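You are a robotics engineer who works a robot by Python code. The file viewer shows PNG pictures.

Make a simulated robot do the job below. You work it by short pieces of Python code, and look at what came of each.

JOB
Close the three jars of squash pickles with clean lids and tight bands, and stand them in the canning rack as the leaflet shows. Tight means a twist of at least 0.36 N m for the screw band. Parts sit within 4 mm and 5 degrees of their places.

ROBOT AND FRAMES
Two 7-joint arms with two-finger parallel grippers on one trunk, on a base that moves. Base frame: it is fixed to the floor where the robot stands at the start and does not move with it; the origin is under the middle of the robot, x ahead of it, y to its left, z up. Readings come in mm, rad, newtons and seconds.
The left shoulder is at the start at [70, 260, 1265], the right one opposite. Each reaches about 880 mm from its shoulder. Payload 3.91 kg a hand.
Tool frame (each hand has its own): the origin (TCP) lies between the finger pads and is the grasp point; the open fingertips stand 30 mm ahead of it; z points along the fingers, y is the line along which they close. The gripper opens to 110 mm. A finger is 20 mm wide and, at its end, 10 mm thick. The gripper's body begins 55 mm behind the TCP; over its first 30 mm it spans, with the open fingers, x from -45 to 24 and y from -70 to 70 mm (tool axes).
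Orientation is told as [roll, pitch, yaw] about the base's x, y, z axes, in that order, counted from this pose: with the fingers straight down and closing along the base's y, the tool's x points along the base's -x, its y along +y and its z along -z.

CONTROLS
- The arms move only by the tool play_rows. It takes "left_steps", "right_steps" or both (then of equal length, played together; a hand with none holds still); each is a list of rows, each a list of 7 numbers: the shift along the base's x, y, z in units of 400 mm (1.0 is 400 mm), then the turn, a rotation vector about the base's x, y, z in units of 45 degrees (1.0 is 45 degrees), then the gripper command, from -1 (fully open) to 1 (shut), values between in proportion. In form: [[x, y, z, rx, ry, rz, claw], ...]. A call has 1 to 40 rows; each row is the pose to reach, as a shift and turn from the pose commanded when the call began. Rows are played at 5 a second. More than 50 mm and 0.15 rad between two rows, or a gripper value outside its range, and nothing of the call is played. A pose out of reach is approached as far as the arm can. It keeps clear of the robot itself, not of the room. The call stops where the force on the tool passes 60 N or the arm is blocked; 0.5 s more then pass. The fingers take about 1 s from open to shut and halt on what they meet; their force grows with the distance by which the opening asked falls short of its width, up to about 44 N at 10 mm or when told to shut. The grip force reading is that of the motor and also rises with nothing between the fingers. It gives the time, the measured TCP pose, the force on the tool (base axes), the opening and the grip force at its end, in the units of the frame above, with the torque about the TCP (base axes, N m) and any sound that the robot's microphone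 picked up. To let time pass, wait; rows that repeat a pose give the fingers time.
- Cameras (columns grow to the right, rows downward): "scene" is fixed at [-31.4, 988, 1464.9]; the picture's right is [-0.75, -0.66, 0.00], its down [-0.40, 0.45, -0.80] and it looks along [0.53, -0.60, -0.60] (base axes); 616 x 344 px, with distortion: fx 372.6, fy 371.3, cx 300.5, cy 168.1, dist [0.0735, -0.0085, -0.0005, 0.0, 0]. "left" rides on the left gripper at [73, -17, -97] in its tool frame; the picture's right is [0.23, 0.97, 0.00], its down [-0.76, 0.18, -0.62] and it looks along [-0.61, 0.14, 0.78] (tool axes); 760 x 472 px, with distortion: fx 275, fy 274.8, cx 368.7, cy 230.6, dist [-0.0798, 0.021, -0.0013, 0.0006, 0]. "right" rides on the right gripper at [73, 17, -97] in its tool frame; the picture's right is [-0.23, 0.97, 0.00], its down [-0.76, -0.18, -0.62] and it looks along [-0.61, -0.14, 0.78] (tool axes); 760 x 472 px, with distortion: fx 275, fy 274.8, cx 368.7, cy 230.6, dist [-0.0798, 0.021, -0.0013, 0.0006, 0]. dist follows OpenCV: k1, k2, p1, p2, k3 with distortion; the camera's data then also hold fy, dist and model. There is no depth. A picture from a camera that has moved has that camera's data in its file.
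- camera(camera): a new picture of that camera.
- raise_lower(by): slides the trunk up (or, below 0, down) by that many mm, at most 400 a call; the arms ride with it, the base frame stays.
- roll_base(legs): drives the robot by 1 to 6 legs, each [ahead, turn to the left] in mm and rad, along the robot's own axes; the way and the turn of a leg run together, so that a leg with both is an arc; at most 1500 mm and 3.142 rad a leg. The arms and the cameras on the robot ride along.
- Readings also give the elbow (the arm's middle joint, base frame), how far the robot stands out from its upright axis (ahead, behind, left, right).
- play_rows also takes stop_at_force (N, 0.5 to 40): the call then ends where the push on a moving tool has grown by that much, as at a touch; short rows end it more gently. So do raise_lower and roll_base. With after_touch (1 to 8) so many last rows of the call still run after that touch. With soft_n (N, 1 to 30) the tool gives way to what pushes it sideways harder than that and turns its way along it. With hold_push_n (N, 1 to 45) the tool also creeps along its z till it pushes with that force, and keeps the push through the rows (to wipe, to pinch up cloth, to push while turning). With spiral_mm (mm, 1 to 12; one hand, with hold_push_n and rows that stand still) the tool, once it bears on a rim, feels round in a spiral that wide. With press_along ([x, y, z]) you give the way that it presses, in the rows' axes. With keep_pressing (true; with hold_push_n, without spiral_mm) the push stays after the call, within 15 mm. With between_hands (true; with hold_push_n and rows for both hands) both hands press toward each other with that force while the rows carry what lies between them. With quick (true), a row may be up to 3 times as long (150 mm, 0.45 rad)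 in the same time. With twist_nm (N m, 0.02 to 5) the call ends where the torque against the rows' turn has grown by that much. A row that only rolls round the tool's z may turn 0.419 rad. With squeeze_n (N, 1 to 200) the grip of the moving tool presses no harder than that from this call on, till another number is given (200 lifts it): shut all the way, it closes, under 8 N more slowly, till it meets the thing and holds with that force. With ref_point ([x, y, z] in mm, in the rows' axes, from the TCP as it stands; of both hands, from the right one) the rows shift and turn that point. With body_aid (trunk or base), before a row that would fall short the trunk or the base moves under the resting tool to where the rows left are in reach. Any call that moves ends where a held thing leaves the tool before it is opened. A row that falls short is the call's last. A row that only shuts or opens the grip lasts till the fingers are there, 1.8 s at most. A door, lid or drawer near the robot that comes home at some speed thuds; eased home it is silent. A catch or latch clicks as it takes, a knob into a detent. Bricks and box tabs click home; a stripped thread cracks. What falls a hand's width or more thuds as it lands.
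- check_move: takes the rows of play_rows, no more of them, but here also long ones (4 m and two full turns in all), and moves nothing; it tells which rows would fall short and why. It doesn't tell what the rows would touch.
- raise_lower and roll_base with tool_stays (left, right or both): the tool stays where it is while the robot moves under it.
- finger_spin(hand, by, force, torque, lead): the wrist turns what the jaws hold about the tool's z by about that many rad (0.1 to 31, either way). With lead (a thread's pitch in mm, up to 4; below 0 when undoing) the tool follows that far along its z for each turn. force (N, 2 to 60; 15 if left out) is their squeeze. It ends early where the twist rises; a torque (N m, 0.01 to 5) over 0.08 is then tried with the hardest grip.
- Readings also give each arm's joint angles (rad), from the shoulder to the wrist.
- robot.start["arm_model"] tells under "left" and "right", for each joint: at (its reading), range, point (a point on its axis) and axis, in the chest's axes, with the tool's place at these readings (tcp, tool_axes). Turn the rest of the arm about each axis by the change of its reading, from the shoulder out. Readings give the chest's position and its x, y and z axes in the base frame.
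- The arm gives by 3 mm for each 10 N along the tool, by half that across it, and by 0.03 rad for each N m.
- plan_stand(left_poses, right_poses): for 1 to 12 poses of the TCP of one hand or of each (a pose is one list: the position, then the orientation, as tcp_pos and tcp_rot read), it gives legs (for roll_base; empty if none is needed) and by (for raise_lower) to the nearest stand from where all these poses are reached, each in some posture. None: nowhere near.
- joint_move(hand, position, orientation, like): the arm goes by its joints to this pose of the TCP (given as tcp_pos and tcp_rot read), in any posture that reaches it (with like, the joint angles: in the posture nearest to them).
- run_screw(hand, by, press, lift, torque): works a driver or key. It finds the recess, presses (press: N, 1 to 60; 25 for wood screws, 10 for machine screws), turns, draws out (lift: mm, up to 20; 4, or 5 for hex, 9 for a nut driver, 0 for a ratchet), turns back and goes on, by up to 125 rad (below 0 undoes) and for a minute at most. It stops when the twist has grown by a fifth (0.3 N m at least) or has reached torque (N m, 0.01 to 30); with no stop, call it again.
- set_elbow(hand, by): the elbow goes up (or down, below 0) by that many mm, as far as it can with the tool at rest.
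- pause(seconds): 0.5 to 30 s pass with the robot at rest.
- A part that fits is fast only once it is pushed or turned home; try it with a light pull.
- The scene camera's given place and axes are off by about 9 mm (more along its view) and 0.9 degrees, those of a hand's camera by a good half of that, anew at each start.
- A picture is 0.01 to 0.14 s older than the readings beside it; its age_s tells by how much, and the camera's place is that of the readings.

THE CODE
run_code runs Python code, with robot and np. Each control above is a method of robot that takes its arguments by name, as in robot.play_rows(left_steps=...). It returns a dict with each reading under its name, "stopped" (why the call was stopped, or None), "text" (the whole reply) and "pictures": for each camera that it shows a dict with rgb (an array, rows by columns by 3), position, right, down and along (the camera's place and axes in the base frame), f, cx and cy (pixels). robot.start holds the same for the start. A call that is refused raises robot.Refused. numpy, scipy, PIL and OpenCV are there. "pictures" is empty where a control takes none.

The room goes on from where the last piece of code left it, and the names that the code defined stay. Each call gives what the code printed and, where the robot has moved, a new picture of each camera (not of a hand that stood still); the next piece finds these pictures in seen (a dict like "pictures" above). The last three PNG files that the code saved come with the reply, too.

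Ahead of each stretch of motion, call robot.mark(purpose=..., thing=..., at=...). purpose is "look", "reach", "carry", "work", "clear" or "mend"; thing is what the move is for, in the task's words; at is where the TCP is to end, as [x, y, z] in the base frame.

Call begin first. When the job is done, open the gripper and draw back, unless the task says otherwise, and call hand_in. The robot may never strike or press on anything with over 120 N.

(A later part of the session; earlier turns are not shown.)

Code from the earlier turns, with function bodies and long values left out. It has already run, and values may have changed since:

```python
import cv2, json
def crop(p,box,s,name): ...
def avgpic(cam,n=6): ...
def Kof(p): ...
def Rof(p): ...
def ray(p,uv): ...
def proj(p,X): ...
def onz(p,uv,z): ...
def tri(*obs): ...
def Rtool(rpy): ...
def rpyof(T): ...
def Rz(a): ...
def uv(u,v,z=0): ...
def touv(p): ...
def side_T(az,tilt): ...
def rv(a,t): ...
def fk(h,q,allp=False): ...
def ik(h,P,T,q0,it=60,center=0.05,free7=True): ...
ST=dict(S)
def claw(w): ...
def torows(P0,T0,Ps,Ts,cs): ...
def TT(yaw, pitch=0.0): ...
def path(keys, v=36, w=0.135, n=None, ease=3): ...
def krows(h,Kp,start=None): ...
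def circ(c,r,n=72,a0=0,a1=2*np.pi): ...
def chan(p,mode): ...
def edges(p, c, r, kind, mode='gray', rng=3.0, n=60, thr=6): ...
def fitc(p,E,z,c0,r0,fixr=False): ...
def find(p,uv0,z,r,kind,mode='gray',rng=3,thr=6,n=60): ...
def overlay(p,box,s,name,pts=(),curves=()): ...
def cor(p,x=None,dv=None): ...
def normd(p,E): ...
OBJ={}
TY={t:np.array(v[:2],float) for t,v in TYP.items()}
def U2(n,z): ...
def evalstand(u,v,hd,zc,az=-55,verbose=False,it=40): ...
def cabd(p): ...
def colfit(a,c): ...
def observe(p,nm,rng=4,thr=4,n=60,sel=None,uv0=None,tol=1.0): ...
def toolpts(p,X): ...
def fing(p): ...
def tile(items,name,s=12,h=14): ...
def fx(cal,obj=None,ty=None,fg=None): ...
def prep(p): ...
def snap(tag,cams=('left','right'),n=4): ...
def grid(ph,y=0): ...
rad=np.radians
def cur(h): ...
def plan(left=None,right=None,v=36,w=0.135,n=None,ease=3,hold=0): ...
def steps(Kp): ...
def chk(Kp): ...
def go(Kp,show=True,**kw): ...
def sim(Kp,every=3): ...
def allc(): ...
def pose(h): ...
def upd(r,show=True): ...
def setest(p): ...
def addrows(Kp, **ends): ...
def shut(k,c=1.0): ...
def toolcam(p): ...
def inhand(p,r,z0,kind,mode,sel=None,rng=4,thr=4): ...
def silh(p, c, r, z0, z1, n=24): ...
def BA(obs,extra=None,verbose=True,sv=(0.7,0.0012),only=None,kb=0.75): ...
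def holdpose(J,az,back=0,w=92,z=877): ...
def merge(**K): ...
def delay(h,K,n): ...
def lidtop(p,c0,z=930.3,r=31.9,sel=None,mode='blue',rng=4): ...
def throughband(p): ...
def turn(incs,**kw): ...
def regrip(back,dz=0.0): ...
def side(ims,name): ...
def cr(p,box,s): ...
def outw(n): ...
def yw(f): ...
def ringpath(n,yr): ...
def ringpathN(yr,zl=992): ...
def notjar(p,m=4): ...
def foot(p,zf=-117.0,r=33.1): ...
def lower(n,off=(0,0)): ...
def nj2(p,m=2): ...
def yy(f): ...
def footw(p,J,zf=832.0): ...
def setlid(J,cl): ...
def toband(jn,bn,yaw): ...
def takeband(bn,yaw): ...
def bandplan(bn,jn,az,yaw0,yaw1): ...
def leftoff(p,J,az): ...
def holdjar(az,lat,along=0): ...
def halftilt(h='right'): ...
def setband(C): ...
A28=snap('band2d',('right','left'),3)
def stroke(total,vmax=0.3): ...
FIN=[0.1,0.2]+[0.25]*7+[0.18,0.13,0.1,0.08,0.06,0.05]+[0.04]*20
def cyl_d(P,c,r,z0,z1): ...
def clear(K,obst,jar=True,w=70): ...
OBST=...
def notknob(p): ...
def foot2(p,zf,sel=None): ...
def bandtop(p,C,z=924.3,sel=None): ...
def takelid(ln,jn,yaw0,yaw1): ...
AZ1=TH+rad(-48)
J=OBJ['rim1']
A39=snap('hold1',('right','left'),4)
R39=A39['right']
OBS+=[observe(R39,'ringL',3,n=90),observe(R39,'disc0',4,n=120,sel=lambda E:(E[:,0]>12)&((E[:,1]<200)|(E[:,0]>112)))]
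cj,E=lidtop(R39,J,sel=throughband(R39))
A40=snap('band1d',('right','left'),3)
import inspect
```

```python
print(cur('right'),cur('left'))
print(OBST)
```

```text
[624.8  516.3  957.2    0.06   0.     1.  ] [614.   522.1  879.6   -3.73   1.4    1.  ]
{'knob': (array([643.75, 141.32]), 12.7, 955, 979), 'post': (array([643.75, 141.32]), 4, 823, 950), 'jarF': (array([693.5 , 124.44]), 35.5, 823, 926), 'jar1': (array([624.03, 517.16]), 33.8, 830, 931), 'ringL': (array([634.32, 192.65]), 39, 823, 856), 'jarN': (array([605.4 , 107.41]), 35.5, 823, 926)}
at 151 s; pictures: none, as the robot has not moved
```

```python
robot.mark(purpose='work',thing='screw band',at=[624.8,516.3,954.0])
r=turn(stroke(5.2),hold_push_n=5,twist_nm=0.3)
print(r['stopped'])
```

```text
t 155.5 stopped: None
  left [613.8, 522.4, 879.5] [0.01, 1.399, 2.557] F [0.5, -0.1, -0.2] T [-0.02, -0.12, -0.03] w 66.1 g 25.4 q [ 0.75 -0.23 -1.53  0.67 -0.03  0.43 -2.4 ]
  right [625.2, 515.4, 952.9] [-0.001, -0.003, 1.15] F [-0.2, -1.5, 2.7] T [0.01, 0.0, 0.03] w 69.6 g 24.1 q [ 1.29  0.67 -1.51  1.7  -1.48 -0.23  2.24]
   right joints allow a turn about the tool's z of: [0.698, -5.411] | robot x, y, heading: [76.2, 350.4, 0.8] | chest position: [75.7, 349.0, 1331.0]
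turned 5.197
None
at 156 s; pictures: scene, right
```

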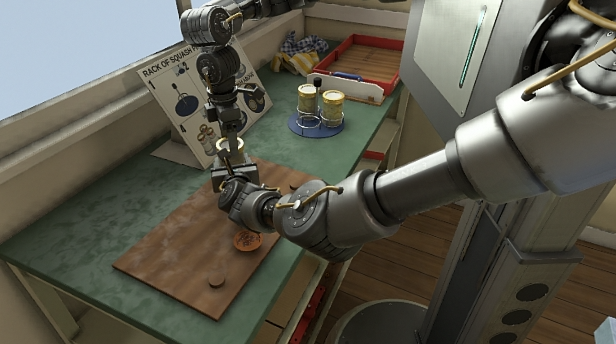

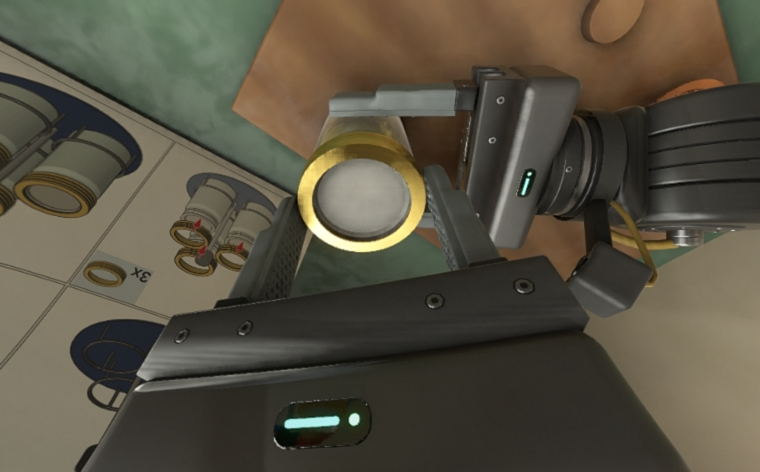

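```python
r=regrip(5.2,0.0)
print(r['stopped'])
if r['stopped'] is None and 68<ST['right_gripper_width']<72:
    r=turn(FIN,hold_push_n=4,twist_nm=0.45)
    print(r['stopped'])
```

```text
t 160.1 stopped: None
  left [614.1, 522.4, 879.6] [0.011, 1.399, 2.559] F [0.1, 0.7, 0.0] T [-0.06, -0.09, 0.02] w 66.1 g 26.0 q [ 0.74 -0.23 -1.52  0.67 -0.04  0.42 -2.42]
  right [625.7, 516.4, 952.2] [0.003, -0.001, 0.065] F [0.7, -1.1, 0.4] T [0.01, -0.02, 0.0] w 70.5 g 25.8 q [ 1.69  0.57 -2.22  1.77 -0.97 -0.02 -2.81]
   right joints allow a turn about the tool's z of: [5.934, -0.175] | robot x, y, heading: [76.2, 350.4, 0.8] | chest position: [75.9, 349.0, 1331.2]
None
t 164.8 stopped: stopped in row 19 (right hand): the torque grew by the amount asked; the commanded pose is now the measured one
  left [613.9, 522.4, 879.6] [0.013, 1.398, 2.55] F [-2.6, 0.7, -0.2] T [-0.25, -0.16, -0.19] w 66.2 g 25.7 q [ 0.75 -0.23 -1.52  0.66 -0.04  0.43 -2.42]
  right [625.2, 515.4, 949.5] [0.001, -0.003, -2.716] F [1.1, -0.1, 0.9] T [0.27, 0.15, 0.12] w 70.5 g 26.0 q [ 1.46  0.65 -1.82  1.72 -1.27 -0.13 -0.13]
   right joints allow a turn about the tool's z of: [3.142, -2.967] | robot x, y, heading: [76.2, 350.4, 0.8] | chest position: [75.9, 348.9, 1331.1] | stopped in row 19 (right hand): the torque grew by the amount asked; the commanded pose is now the measured one
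turned 2.781
stopped in row 19 (right hand): the torque grew by the amount asked; the commanded pose is now the measured one
at 165 s; pictures: scene, right
```

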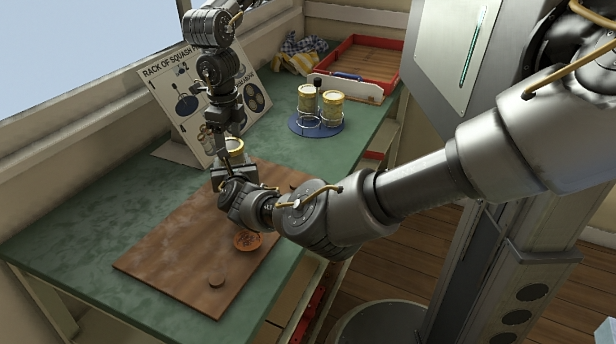

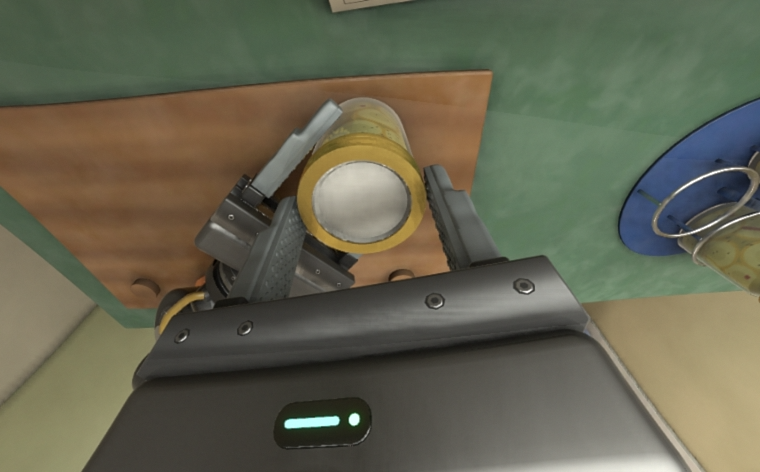

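```python
r=turn([0.016,0.016,0.012,0,0],twist_nm=0.65)
print(r['stopped'], ST['right_wrist_torque'], ST['left_wrist_torque'])
```

```text
t 166.3 stopped: None
  left [613.9, 522.6, 879.6] [0.012, 1.398, 2.535] F [-0.3, 1.7, -0.2] T [-0.09, -0.05, -0.53] w 66.2 g 26.1 q [ 0.76 -0.24 -1.52  0.65 -0.06  0.45 -2.41]
  right [625.1, 515.4, 949.5] [0.0, -0.008, -2.737] F [-0.2, -0.7, 0.8] T [0.13, 0.11, 0.61] w 70.5 g 24.8 q [ 1.5   0.64 -1.89  1.73 -1.22 -0.1  -0.1 ]
   right joints allow a turn about the tool's z of: [3.142, -2.967] | robot x, y, heading: [76.2, 350.4, 0.8] | chest position: [75.2, 348.3, 1330.9]
turned 0.021
None [0.13, 0.11, 0.61] [-0.09, -0.05, -0.53]
at 166 s; pictures: scene
```

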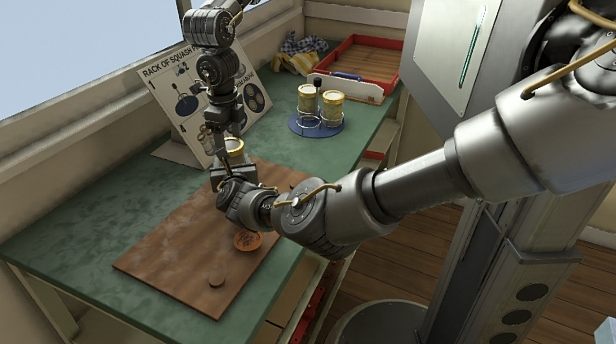

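```python
print(r['text'][:1500])
kl=cur('left'); kr=cur('right'); print(kl,kr)
Tl=TT(kl[3],kl[4]); op=claw(92)
KL=np.vstack([shut(kl,op),path([shut(kl,op),[*(kl[:3]-62*Tl[:,2]),AZ1-np.pi,rad(80),op]],v=20,ease=2)])
print(KL)
OB={k:v for k,v in OBST.items() if k!='jar1'}
E=OBJ['ringL']+8*outw('ringL'); yE=rad(-84)
print(OBJ['ringL'],outw('ringL'),E, touv(np.r_[E,0]))
keys=[kr,[kr[0],kr[1]-3,972,kr[3]+0.03,0,1],[kr[0]+2,kr[1]-60,1000,kr[3]+0.3,0,1],[E[0]-1,E[1]+70,1003,yE-0.15,0,1],[*E,990,yE,0,1]]
KR=path(keys,v=34,w=0.13,ease=3)
print(KR)
clear(KR,OB)
Kp=merge(right=delay('right',KR,1),left=KL)
chk(Kp)
```

```text
clock: 166.3
left_tcp_pos: [613.9, 522.6, 879.6]
left_tcp_rot: [0.012, 1.398, 2.535]
left_wrist_force: [-0.3, 1.7, -0.2]
left_mean force: [1.14, 1.29, 0.04]
left_wrist_torque: [-0.09, -0.05, -0.53]
left_gripper_width: 66.2
left_grasp_force: 26.1
left_joint angles: [0.759, -0.236, -1.525, 0.649, -0.056, 0.454, -2.412]
left_elbow: [195.4, 676.4, 1070.9]
right_tcp_pos: [625.1, 515.4, 949.5]
right_tcp_rot: [0.0, -0.008, -2.737]
right_wrist_force: [-0.2, -0.7, 0.8]
right_mean force: [-1.3, -0.48, 0.5]
right_wrist_torque: [0.13, 0.11, 0.61]
right_gripper_width: 70.5
right_grasp_force: 24.8
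right_joint angles: [1.503, 0.641, -1.892, 1.73, -1.223, -0.103, -0.096]
right_elbow: [678.8, 307.2, 1297.8]
right joints allow a turn about the tool's z of: [3.142, -2.967]
trunk travel left (down, up): [-841.0, 99.0]
robot x, y, heading: [76.2, 350.4, 0.8]
stands out: [592.0, 284.0, 329.0, 540.0]
chest position: [75.2, 348.3, 1330.9]
chest axes: [[0.6976, 0.7165, -0.0003], [-0.7165, 0.6976, 0.0002], [0.0003, 0.0001, 1.0]]
[613.9  522.6  879.6   -3.76   1.4    1.  ] [625.1  515.4  949.5   -2.74  -0.01   1.  ]
[[613.9  522.6  879.6   -3.76   1.4   -0.67]
 [608.05 526.77 880.85  -3.76   1.4   -0.67]
 [596.34 535.1  883.36  -3.75   1.4   -0.67]
 [581.7  545.51 886.5   -3.74   1.4   -0.67]
 [569.99 553.84 889.01  -3.73   1.4   -0.67]
 [564.13 558.01 890.26  -3.73   1.4   -0.67]]
[634.59 192.67] [-0.18  0.98] [633.18 200.55] [663.03  39.09   0.  ]
[[ 625.1   514.86  959.11   -2.73   -0.      1.  ]
 [ 625.17  509.39  977.27   -2.69    0.      1.  ]
 [ 626.    486.46  992.3    -2.58    0.      1.  ]
 [ 627.02  457.99  999.83   -2.45    0.      1.  ]
 [ 627.87  431.05 1000.89   -2.32    0.      1.  ]
 [ 628.68  405.09 1001.58   -2.19    0.      1.  ]
 [ 629.47  378.99 1002.1    -2.06    0.      1.  ]
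 [ 630.25  352.02 1002.49   -1.93    0.      1.  ]
 [ 631.02  323.13 1002.79   -1.8     0.      1.  ]
 [ 631.79  290.56 1002.97   -1.68    0.      1.  ]
 [ 632.42  256.9  1002.31   -1.58    0.      1.  ]
 [ 632.85  228.49  997.27   -1.51    0.      1.  ]
 [ 633.09  209.85  992.47   -1.48    0.      1.  ]
 [ 633.18  200.55  990.     -1.47    0.      1.  ]]
{'knob': 'hand 45 jar 12', 'post': 'hand 55 jar 22', 'jarF': 'hand 49 jar 28', 'ringL': 'hand 104 jar 15', 'jarN': 'hand 55 jar 28'}
15 rows: every row is in reach
at 166 s; pictures: scene
```

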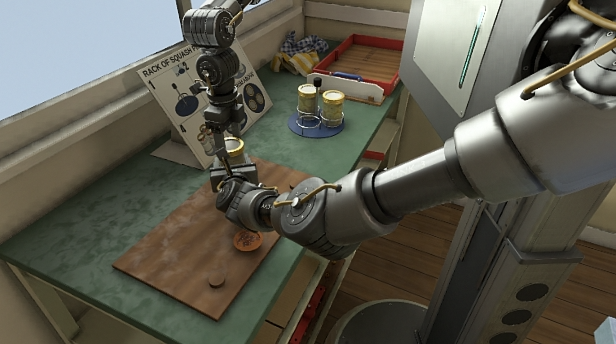

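```python
op=claw(100)
b=kl[:3]-62*Tl[:,2]
KL=np.vstack([shut(kl,op),path([shut(kl,op),[*(kl[:3]-45*Tl[:,2]),AZ1-np.pi,rad(80),op],[b[0]-8,b[1]+6,950,AZ1-np.pi,rad(74),-1]],v=20,ease=2)])
keys=[kr,[kr[0],kr[1]-2,978,kr[3]+0.03,0,1],[kr[0]+2,kr[1]-60,1003,kr[3]+0.3,0,1],[E[0]-1,E[1]+70,1003,yE-0.15,0,1],[*E,990,yE,0,1]]
KR=path(keys,v=34,w=0.13,ease=3)
Kp=merge(right=delay('right',KR,1),left=KL)
# left fingers against the moving jar
ts=np.linspace(0,len(Kp['left'])-1,100); I=lambda K:np.array([np.interp(ts,np.arange(len(K)),K[:,j]) for j in range(6)]).T
fp=np.array([[x,s*(50+y),z] for s in(-1,1) for x in(-11,0,11) for y in(0,10) for z in np.arange(-55,31,8.5)])
print('left fingers to jar',min(cyl_d(fp@TT(a[3],a[4]).T+a[:3],c[:2],34,c[2]-119.5,c[2]-18) for a,c in zip(I(Kp['left']),I(Kp['right']))))
clear(KR,OB)
if chk(Kp):
    robot.mark(purpose='carry',thing='jar of squash pickles',at=[float(E[0]),float(E[1]),990.0])
    r=go(Kp)
```

```text
left fingers to jar 10.763233108749311
{'knob': 'hand 45 jar 12', 'post': 'hand 55 jar 22', 'jarF': 'hand 49 jar 28', 'ringL': 'hand 104 jar 15', 'jarN': 'hand 55 jar 28'}
16 rows: every row is in reach
t 170.4 stopped: None
  left [556.9, 564.3, 948.9] [-0.002, 1.292, 2.561] F [-0.2, 0.1, 0.1] T [-0.02, -0.01, -0.05] w 110.3 g 0.1 q [ 0.83  0.1  -1.49  1.36 -0.16 -0.01 -2.31]
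  right [633.5, 202.6, 990.0] [-0.002, 0.003, -1.486] F [0.7, -0.4, -3.7] T [0.01, -0.02, 0.02] w 70.5 g 25.7 q [ 1.7   1.55 -2.03  2.25 -1.31 -0.2  -1.76]
   left joints allow a turn about the tool's z of: [1.396, -3.316] | right joints allow a turn about the tool's z of: [4.712, -1.222] | robot x, y, heading: [76.2, 350.4, 0.8] | chest position: [75.9, 348.3, 1330.1]
  err right [0.32 2.05 0.  ] [ 0.16  0.13 -1.14]
  err left [ 0.77  0.29 -1.1 ] [ 0.01 -0.04  0.64]
at 170 s; pictures: scene, right, left
```

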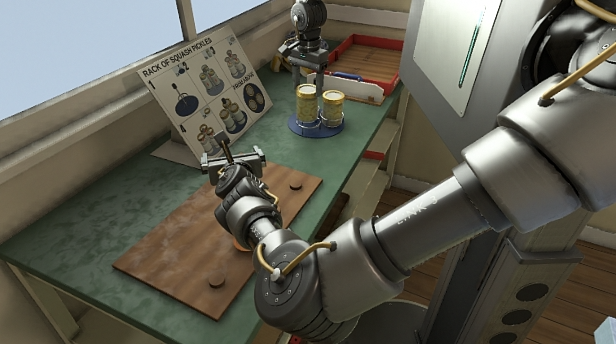

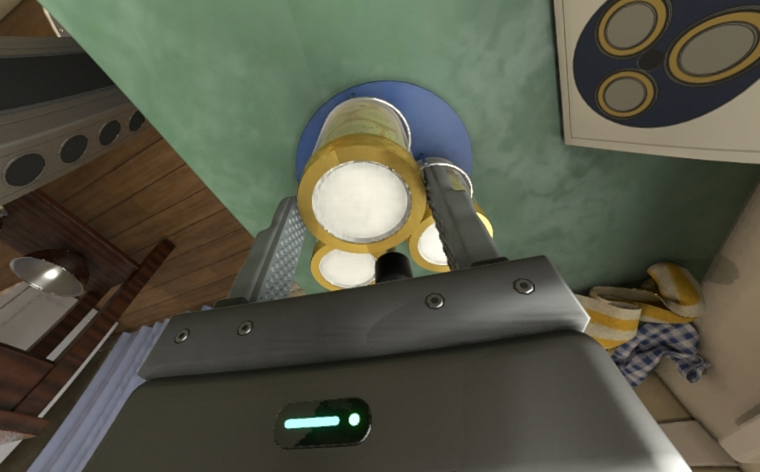

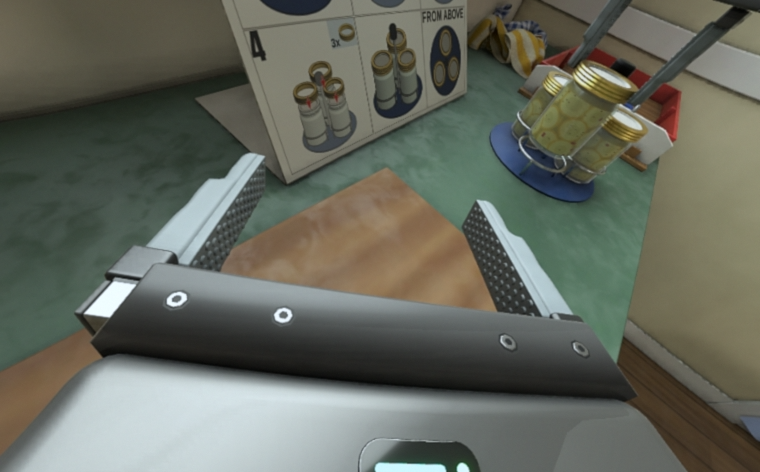

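```python
S=snap('overL'); R=S['right']; Lp=S['left']
FILLED=['ringF','ringN']
oo=[observe(R,'disc0',3,n=180,sel=notknob(R))]
try:
    oo.append(observe(R,'ringL',3,n=120,sel=notknob(R)))
except Exception as e: print('ringL',e)
cp=cor(R)
overlay(cp,(270,60,510,300),4,'a.png',pts=[o[2] for o in oo],curves=[circ([*OBJ['ringL'],TY['ring'][0]],TY['ring'][1])])
crop(R,(270,60,510,300),4,'b.png')
cl=cor(Lp)
overlay(cl,(480,40,680,220),5,'c.png',curves=[circ([*OBJ['ringL'],TY['ring'][0]],TY['ring'][1]),circ([*OBJ['disc0'],TY['disc'][0]],TY['disc'][1])])
print(TY)
```

```text
right overL disc0 d [0.84 0.4 ] 92 med 0.08
right overL ringL d [0.54 0.81] 22 med 0.07
{'lid': array([845.22,  32.24]), 'bandi': array([845.16,  26.69]), 'ring': array([853.35,  37.61]), 'rim': array([928.86,  29.88]), 'disc': array([823.31,  96.  ])}
at 170 s; pictures: a.png, b.png, c.png
```

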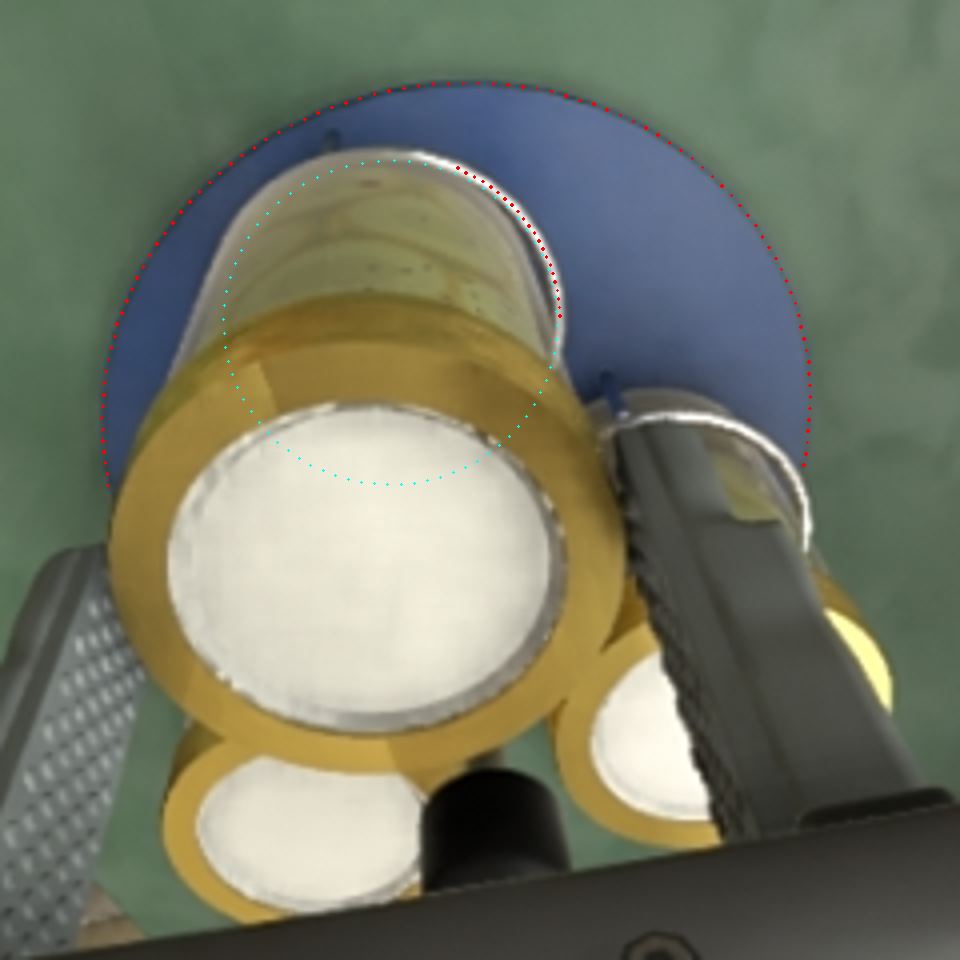

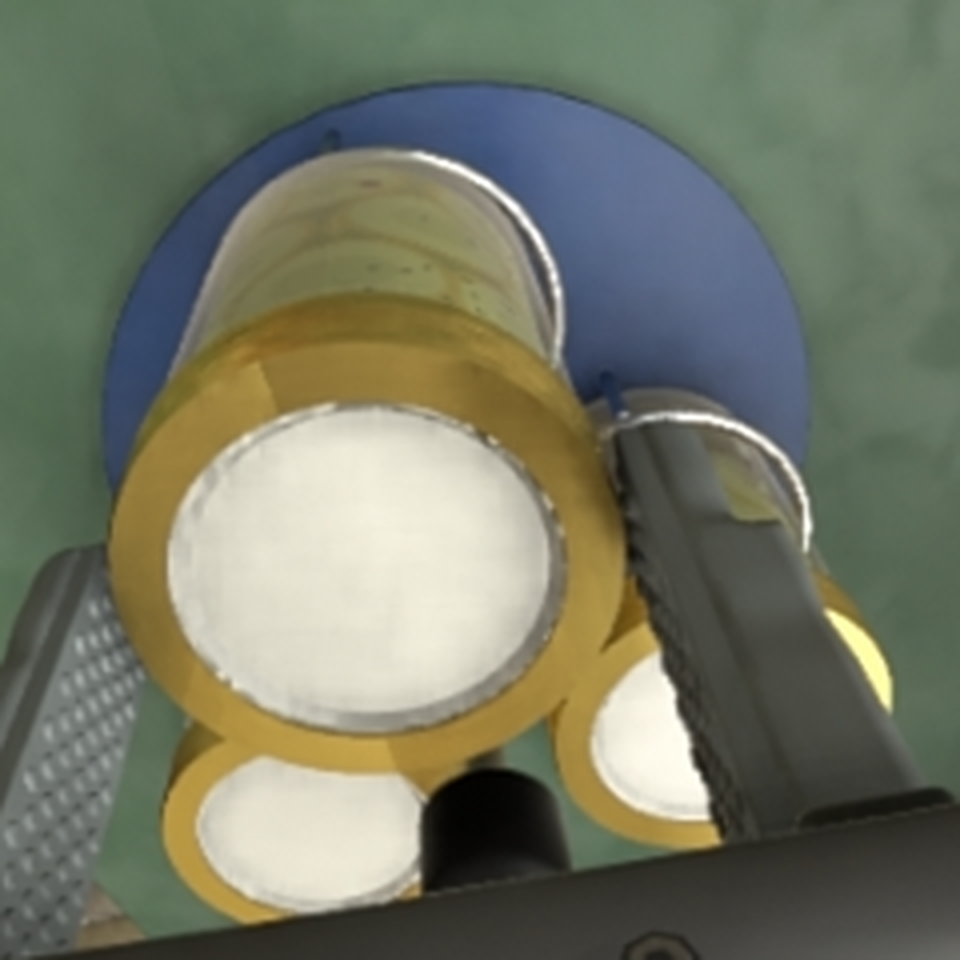

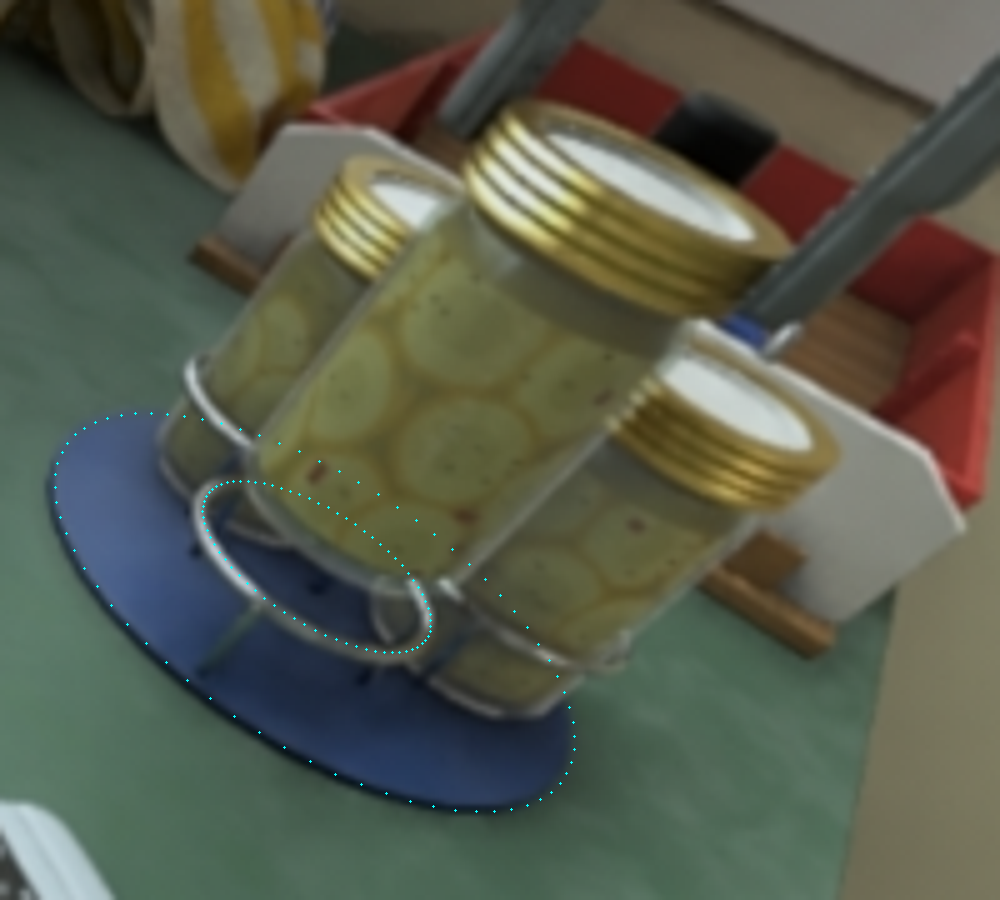

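```python
OBS+=oo
BA(OBS,verbose=False)
setest(R); print(OBJ['ringL'],OBJ['disc0'],cur('right'))
c1,E1=foot(R)
c2,E2=foot2(R,-117.5,sel=lambda E:E[:,0]<365)
q=toolcam(R)
overlay(q,(300,80,430,180),7,'a.png',pts=[E1,E2],curves=[circ([0,0,-117],33.1)])
im=R['rgb'].astype(float); qq=dict(R); qq['rgb']=np.repeat(np.clip(128+(im[...,0]-im[...,2]),0,255)[...,None],3,2)
cb,Eb=inhand(qq,26.75,-18.5,'in','gray')
```

```text
est right [632.4  202.13 990.08] vs reading [-1.1  -0.47  0.08] rpy deg [ -0.05   0.14 -85.15]
[634.64 192.74] [643.99 141.67] [632.4  202.13 990.08  -1.49   0.     1.  ]
foot [  -1.48   -0.25 -117.  ] 43 0.22678567074643752
foot [  -1.22   -0.95 -117.5 ] 26 0.08589562593826727
in hand [ -0.33  -0.03 -18.73] 90 med 0.11
at 170 s; pictures: a.png
```

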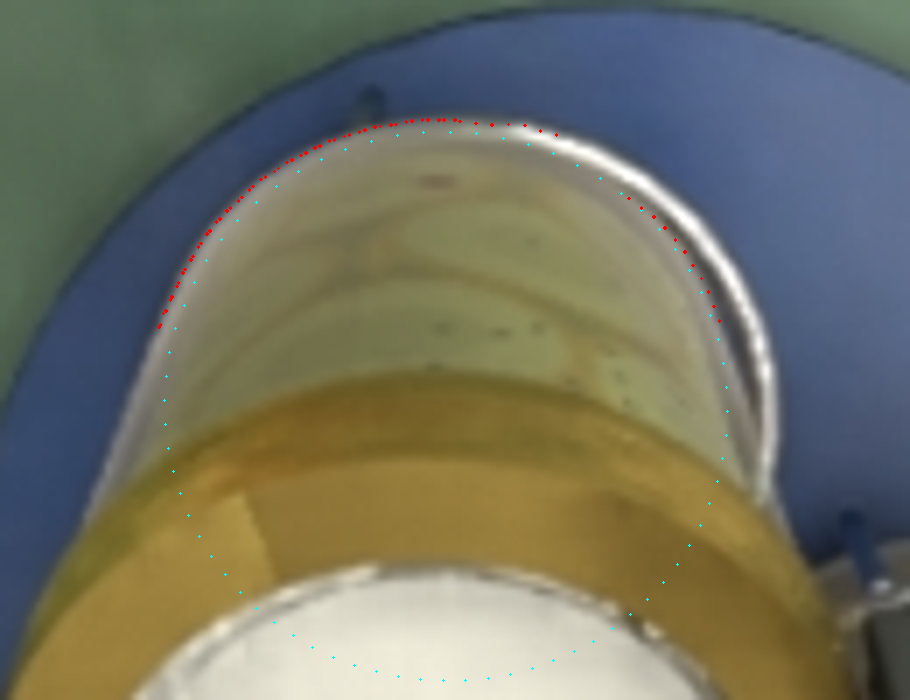

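```python
robot.mark(purpose='carry',thing='jar of squash pickles',at=[float(OBJ['ringL'][0]),float(OBJ['ringL'][1]),943.0])
r=lower('ringL',(-0.3,0.8))
print(r['stopped'])
```

```text
t 173.5 stopped: stopped in row 10 (right hand): the force on the tool changed by as much as was asked; the commanded pose now lies on the row's line, as far along as the tool got
  left [556.9, 564.4, 948.8] [-0.001, 1.292, 2.561] F [0.1, 1.3, 0.3] T [0.03, 0.0, -0.02] w 110.3 g 0.1 q [ 0.83  0.1  -1.49  1.36 -0.16 -0.01 -2.31]
  right [635.2, 189.6, 943.3] [-0.002, 0.003, -1.488] F [0.4, -0.4, -5.0] T [-0.01, 0.0, 0.01] w 70.5 g 26.0 q [ 1.57  1.54 -2.1   2.15 -1.11 -0.28 -1.88]
   right joints allow a turn about the tool's z of: [4.887, -1.047] | robot x, y, heading: [76.2, 350.4, 0.8] | chest position: [76.0, 348.3, 1330.0] | stopped in row 10 (right hand): the force on the tool changed by as much as was asked; the commanded pose now lies on the row's line, as far along as the tool got
  err right [ 0.26 -2.34  3.8 ] [ 0.16  0.13 -0.11]
stopped in row 10 (right hand): the force on the tool changed by as much as was asked; the commanded pose now lies on the row's line, as far along as the tool got
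at 173 s; pictures: scene, right
```

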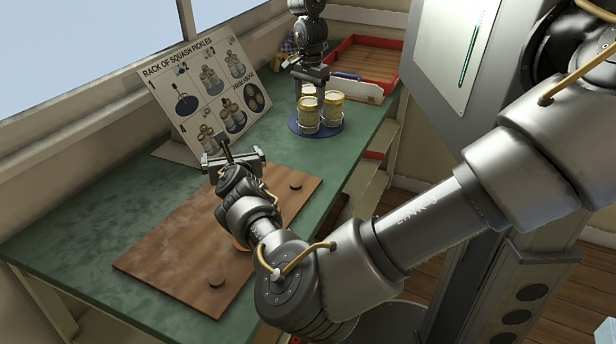

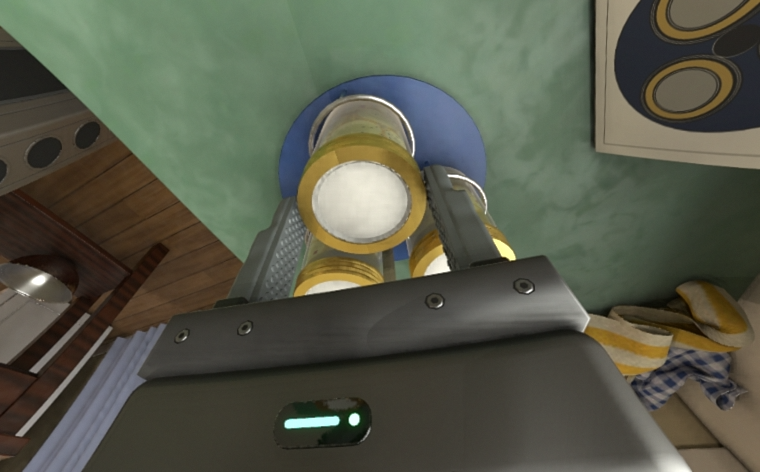

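```python
S=snap('inL'); R=S['right']; Lp=S['left']
oo=[observe(R,'disc0',3,n=180,sel=notknob(R))]
nj=notknob(R)
oo.append(observe(R,'ringL',2.5,n=150,sel=lambda E:(E[:,1]<150)&np.array([True]*len(E))))
cp=cor(R)
overlay(cp,(270,60,510,300),4,'a.png',pts=[o[2] for o in oo],curves=[circ([*OBJ['ringL'],TY['ring'][0]],TY['ring'][1])])
crop(R,(290,80,440,200),7,'b.png')
crop(Lp,(480,60,680,240),5,'c.png')
c,E=bandtop(R,OBJ['ringL'])
print(ST['right_mean force'],ST['right_wrist_force'])
```

```text
right inL disc0 d [-0.63 -0.81] 92 med 0.07
right inL ringL d [-0.54 -0.48] 74 med 0.14
band top [634.29 190.09 925.55] off ring [-0.35 -2.65] 120 med 0.10
[-1.3, -0.48, 0.5] [0.4, -0.4, -5.0]
at 173 s; pictures: a.png, b.png, c.png
```

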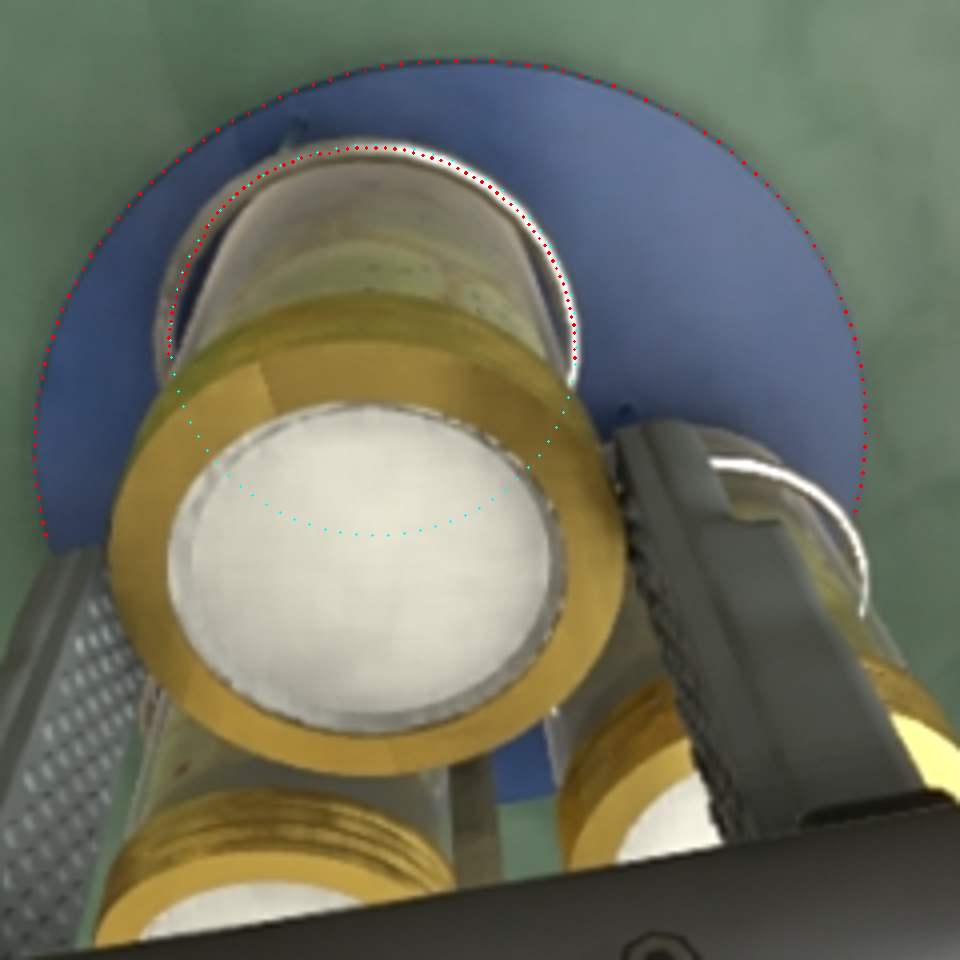

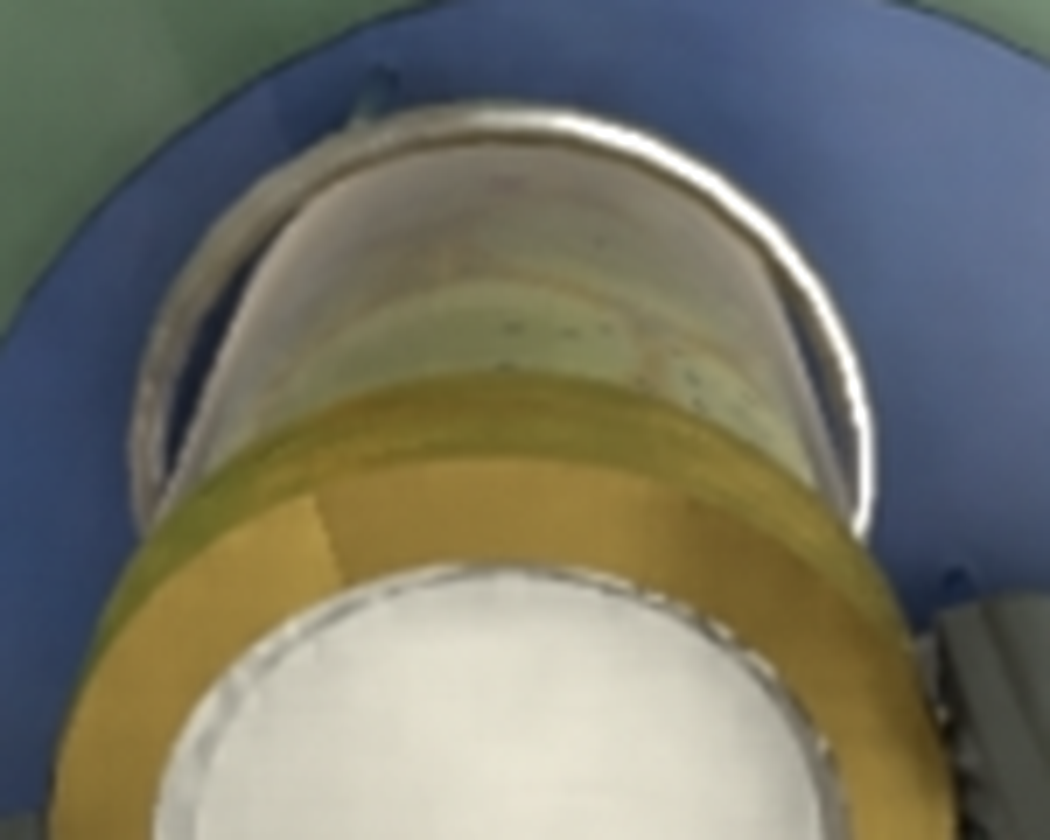

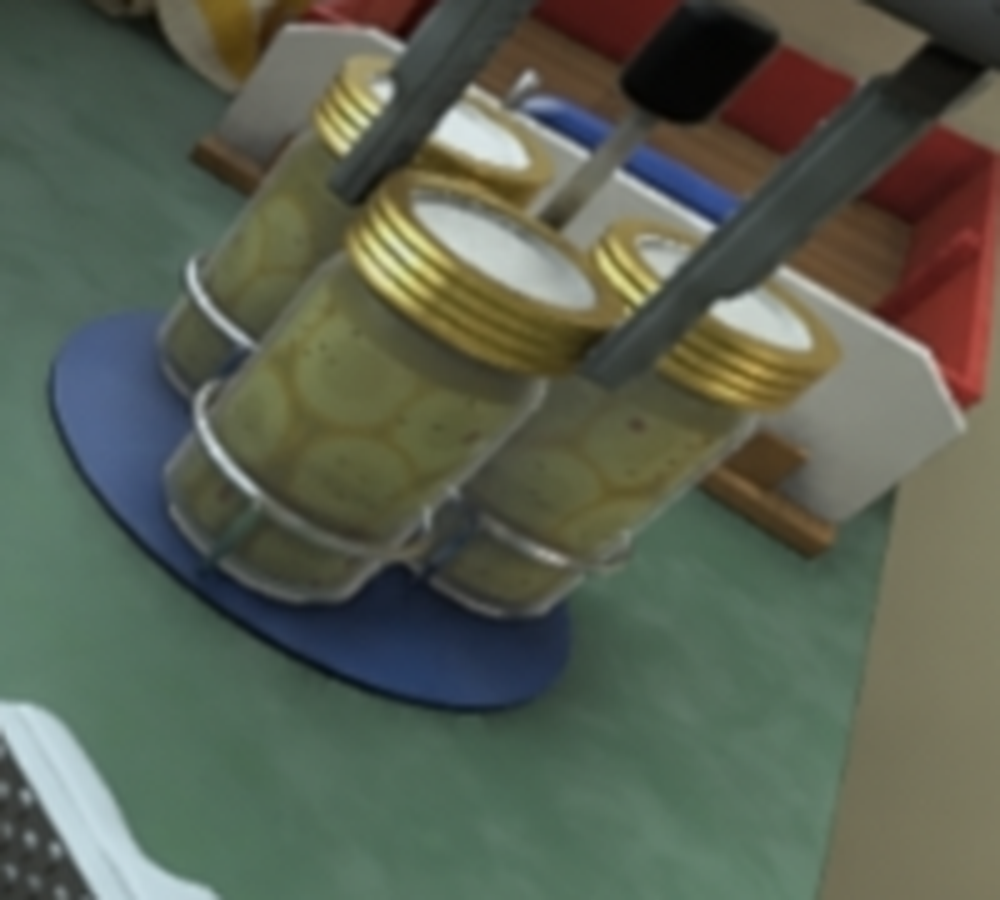

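```python
k=cur('right'); print(k)
k1=k+np.array([0,1.0,-1.3,0,0,0]); op=claw(84)
up=path([shut(k1,op),[k1[0],k1[1]+1,985,k1[3],0,op],[k1[0]+1,k1[1]+25,1022,k1[3],0,claw(100)],[k1[0]+4,k1[1]+75,1036,k1[3],0,-1]],v=24,ease=2)
K=np.vstack([k1,shut(k1,op),up]); print(K)
OB2=dict(OB); OB2['jarL']=(OBJ['ringL']+np.array([0.5,-1.5]),35.4,823,926)
clear(K[1:],OB2,jar=False,w=84)
if chk({'right':K}):
    robot.mark(purpose='clear',thing='jar of squash pickles',at=[float(x) for x in K[-1][:3]])
    r=go({'right':K})
```

```text
[635.2  189.6  943.3   -1.49   0.     1.  ]
[[ 635.2   190.6   942.     -1.49    0.      1.  ]
 [ 635.2   190.6   942.     -1.49    0.     -0.53]
 [ 635.2   190.64  950.82   -1.49    0.     -0.53]
 [ 635.2   190.97  968.45   -1.49    0.     -0.53]
 [ 635.23  192.45  990.41   -1.49    0.     -0.54]
 [ 635.63  202.63 1009.8    -1.49    0.     -0.68]
 [ 636.38  219.18 1024.06   -1.49    0.     -0.84]
 [ 637.55  239.54 1032.34   -1.49    0.     -0.93]
 [ 638.64  256.81 1035.59   -1.49    0.     -0.98]
 [ 639.2   265.6  1036.     -1.49    0.     -1.  ]]
{'knob': 'hand 18', 'post': 'hand 47', 'jarF': 'hand 24', 'ringL': 'hand 56', 'jarN': 'hand 34', 'jarL': 'hand 7'}
10 rows: every row is in reach
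t 176.4 stopped: None
  left [556.4, 564.4, 948.9] [-0.004, 1.293, 2.56] F [0.1, 0.3, -1.0] T [0.01, -0.01, -0.02] w 110.3 g 0.0 q [ 0.83  0.1  -1.49  1.35 -0.15 -0.01 -2.31]
  right [637.5, 267.0, 1037.8] [0.002, -0.006, -1.484] F [-0.2, -0.2, -0.4] T [0.04, 0.01, 0.05] w 110.4 g 0.0 q [ 1.76  1.37 -1.92  2.28 -1.42 -0.08 -1.52]
   right joints allow a turn about the tool's z of: [4.538, -1.396] | robot x, y, heading: [76.2, 350.4, 0.8] | chest position: [75.4, 348.3, 1334.0]
  err right [-1.7  1.4  1.8] [-0.33 -0.14  0.23]
at 176 s; pictures: scene, right
```

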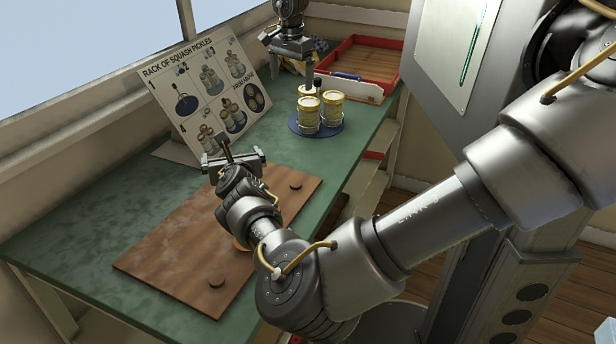

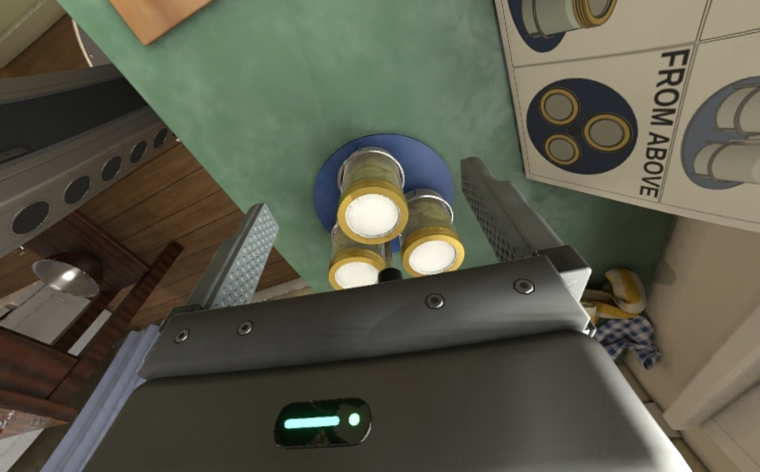

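```python
S=snap('final'); R=S['right']; Lp=S['left']
cp=cor(R)
HJ=[cv2.convexHull(np.vstack([proj(cp,circ([*OBJ[n],z],38)) for z in(825,925)]).astype(np.float32)) for n in ('ringF','ringN','ringL')]
sel=lambda E:np.array([all(cv2.pointPolygonTest(h,(float(e[0]),float(e[1])),True)<-3 for h in HJ) for e in E],bool)
o=observe(R,'disc0',3,n=180,sel=sel)
Es=[o[2]]
for n in('ringL','ringF','ringN'):
    try:
        print(n,end=' '); c,E=bandtop(R,OBJ[n],sel=lambda E:E[:,1]<283-(E[:,0]-350)*0.12); Es.append(E)
    except Exception as e: print(e)
overlay(cp,(290,115,490,305),5,'a.png',pts=Es)
crop(Lp,(200,0,700,240),2.4,'b.png')
sc=robot.camera(camera='scene')['pictures']['scene']
crop(sc,(100,20,400,330),3.5,'c.png')
```

```text
right final disc0 d [-0.02 -0.34] 109 med 0.12
ringL band top [634.36 192.33 925.52] off ring [-0.27 -0.41] 120 med 0.10
ringF band top [692.33 126.07 925.35] off ring [-1.42  1.37] 104 med 0.12
ringN band top [604.38 109.27 925.97] off ring [-1.19  1.91] 63 med 0.12
at 176 s; pictures: a.png, b.png, c.png
```

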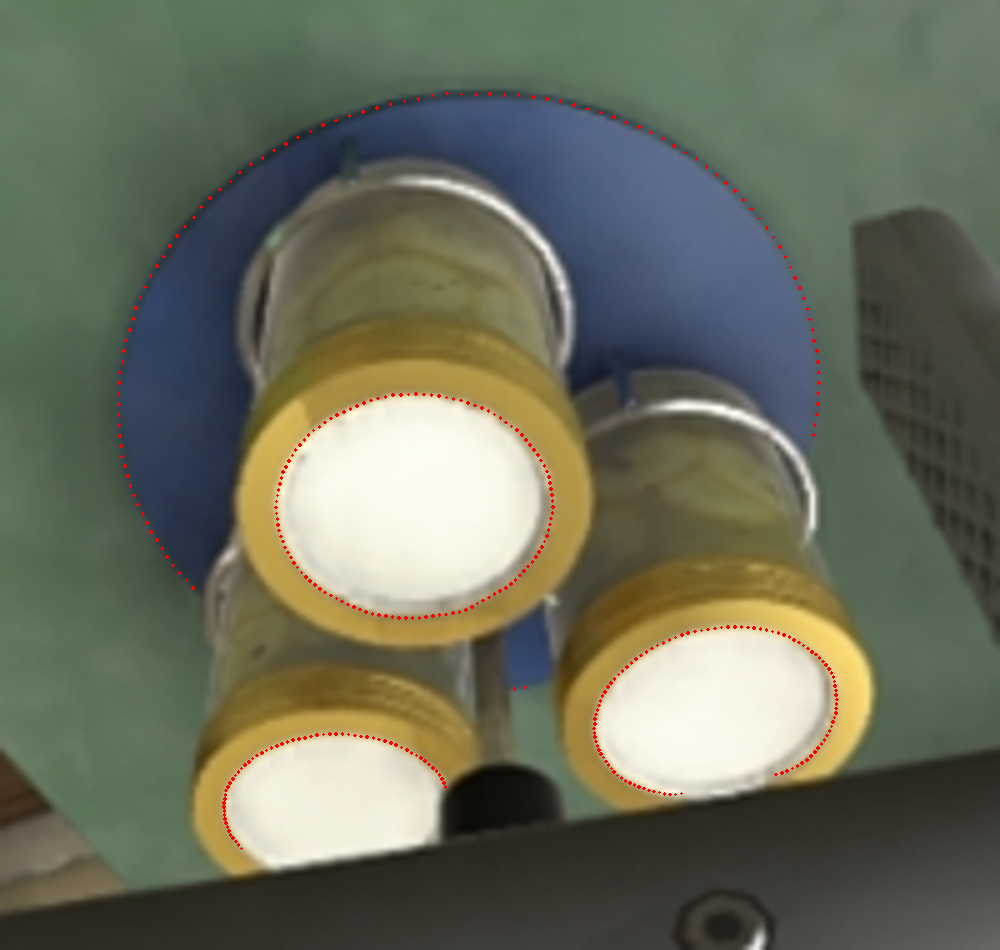

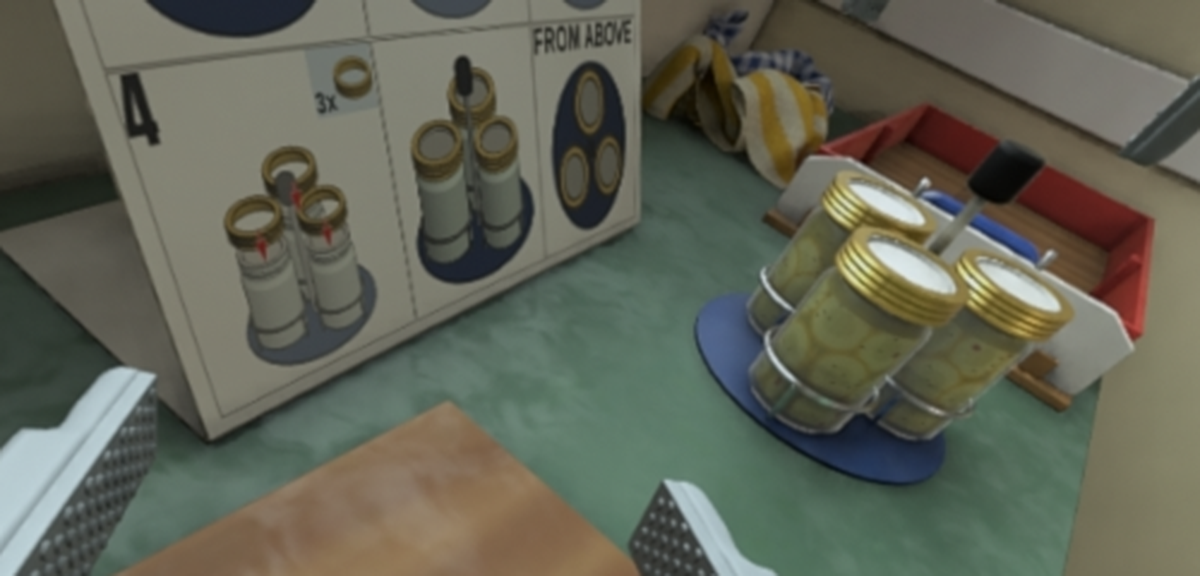

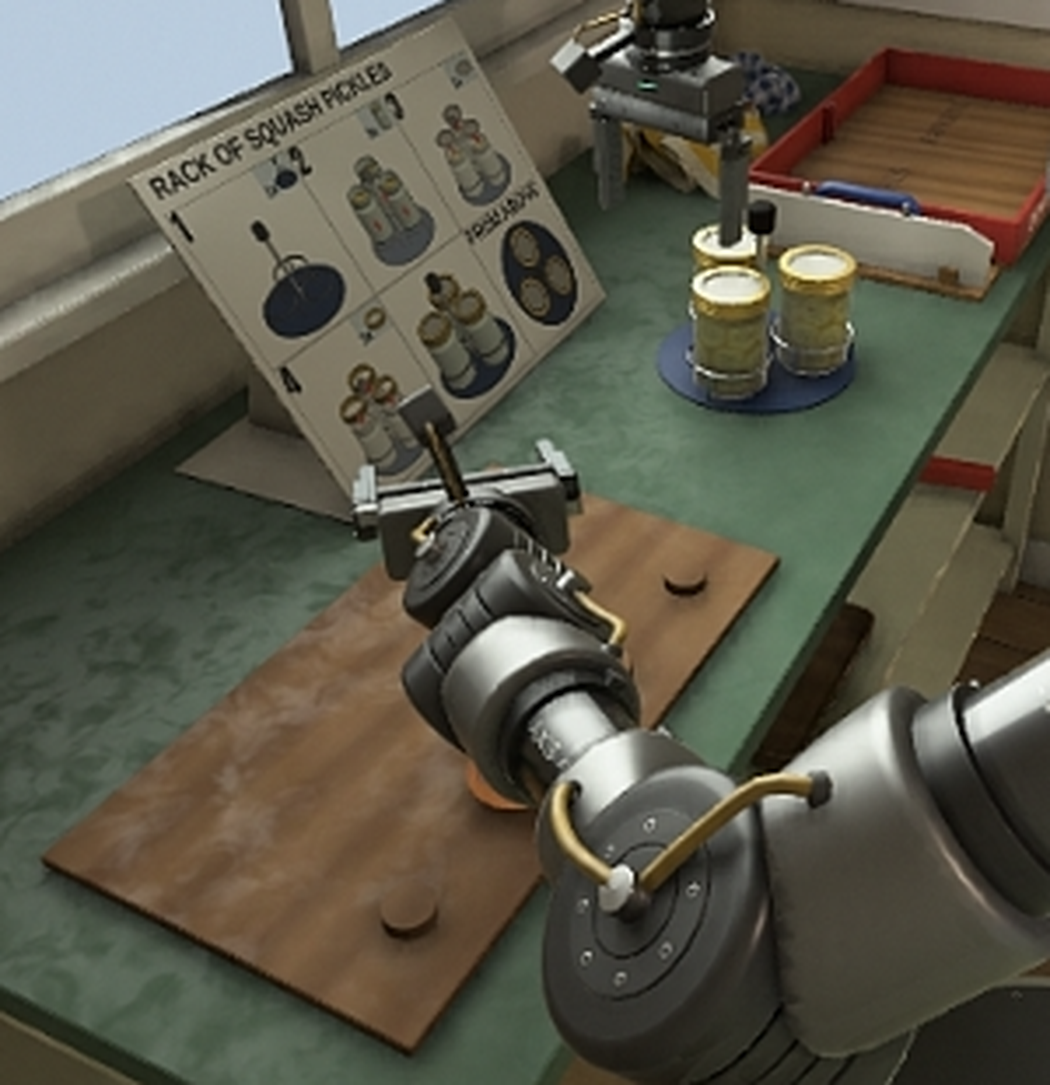

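Request:
hand_in()

```text
Handed in.
```

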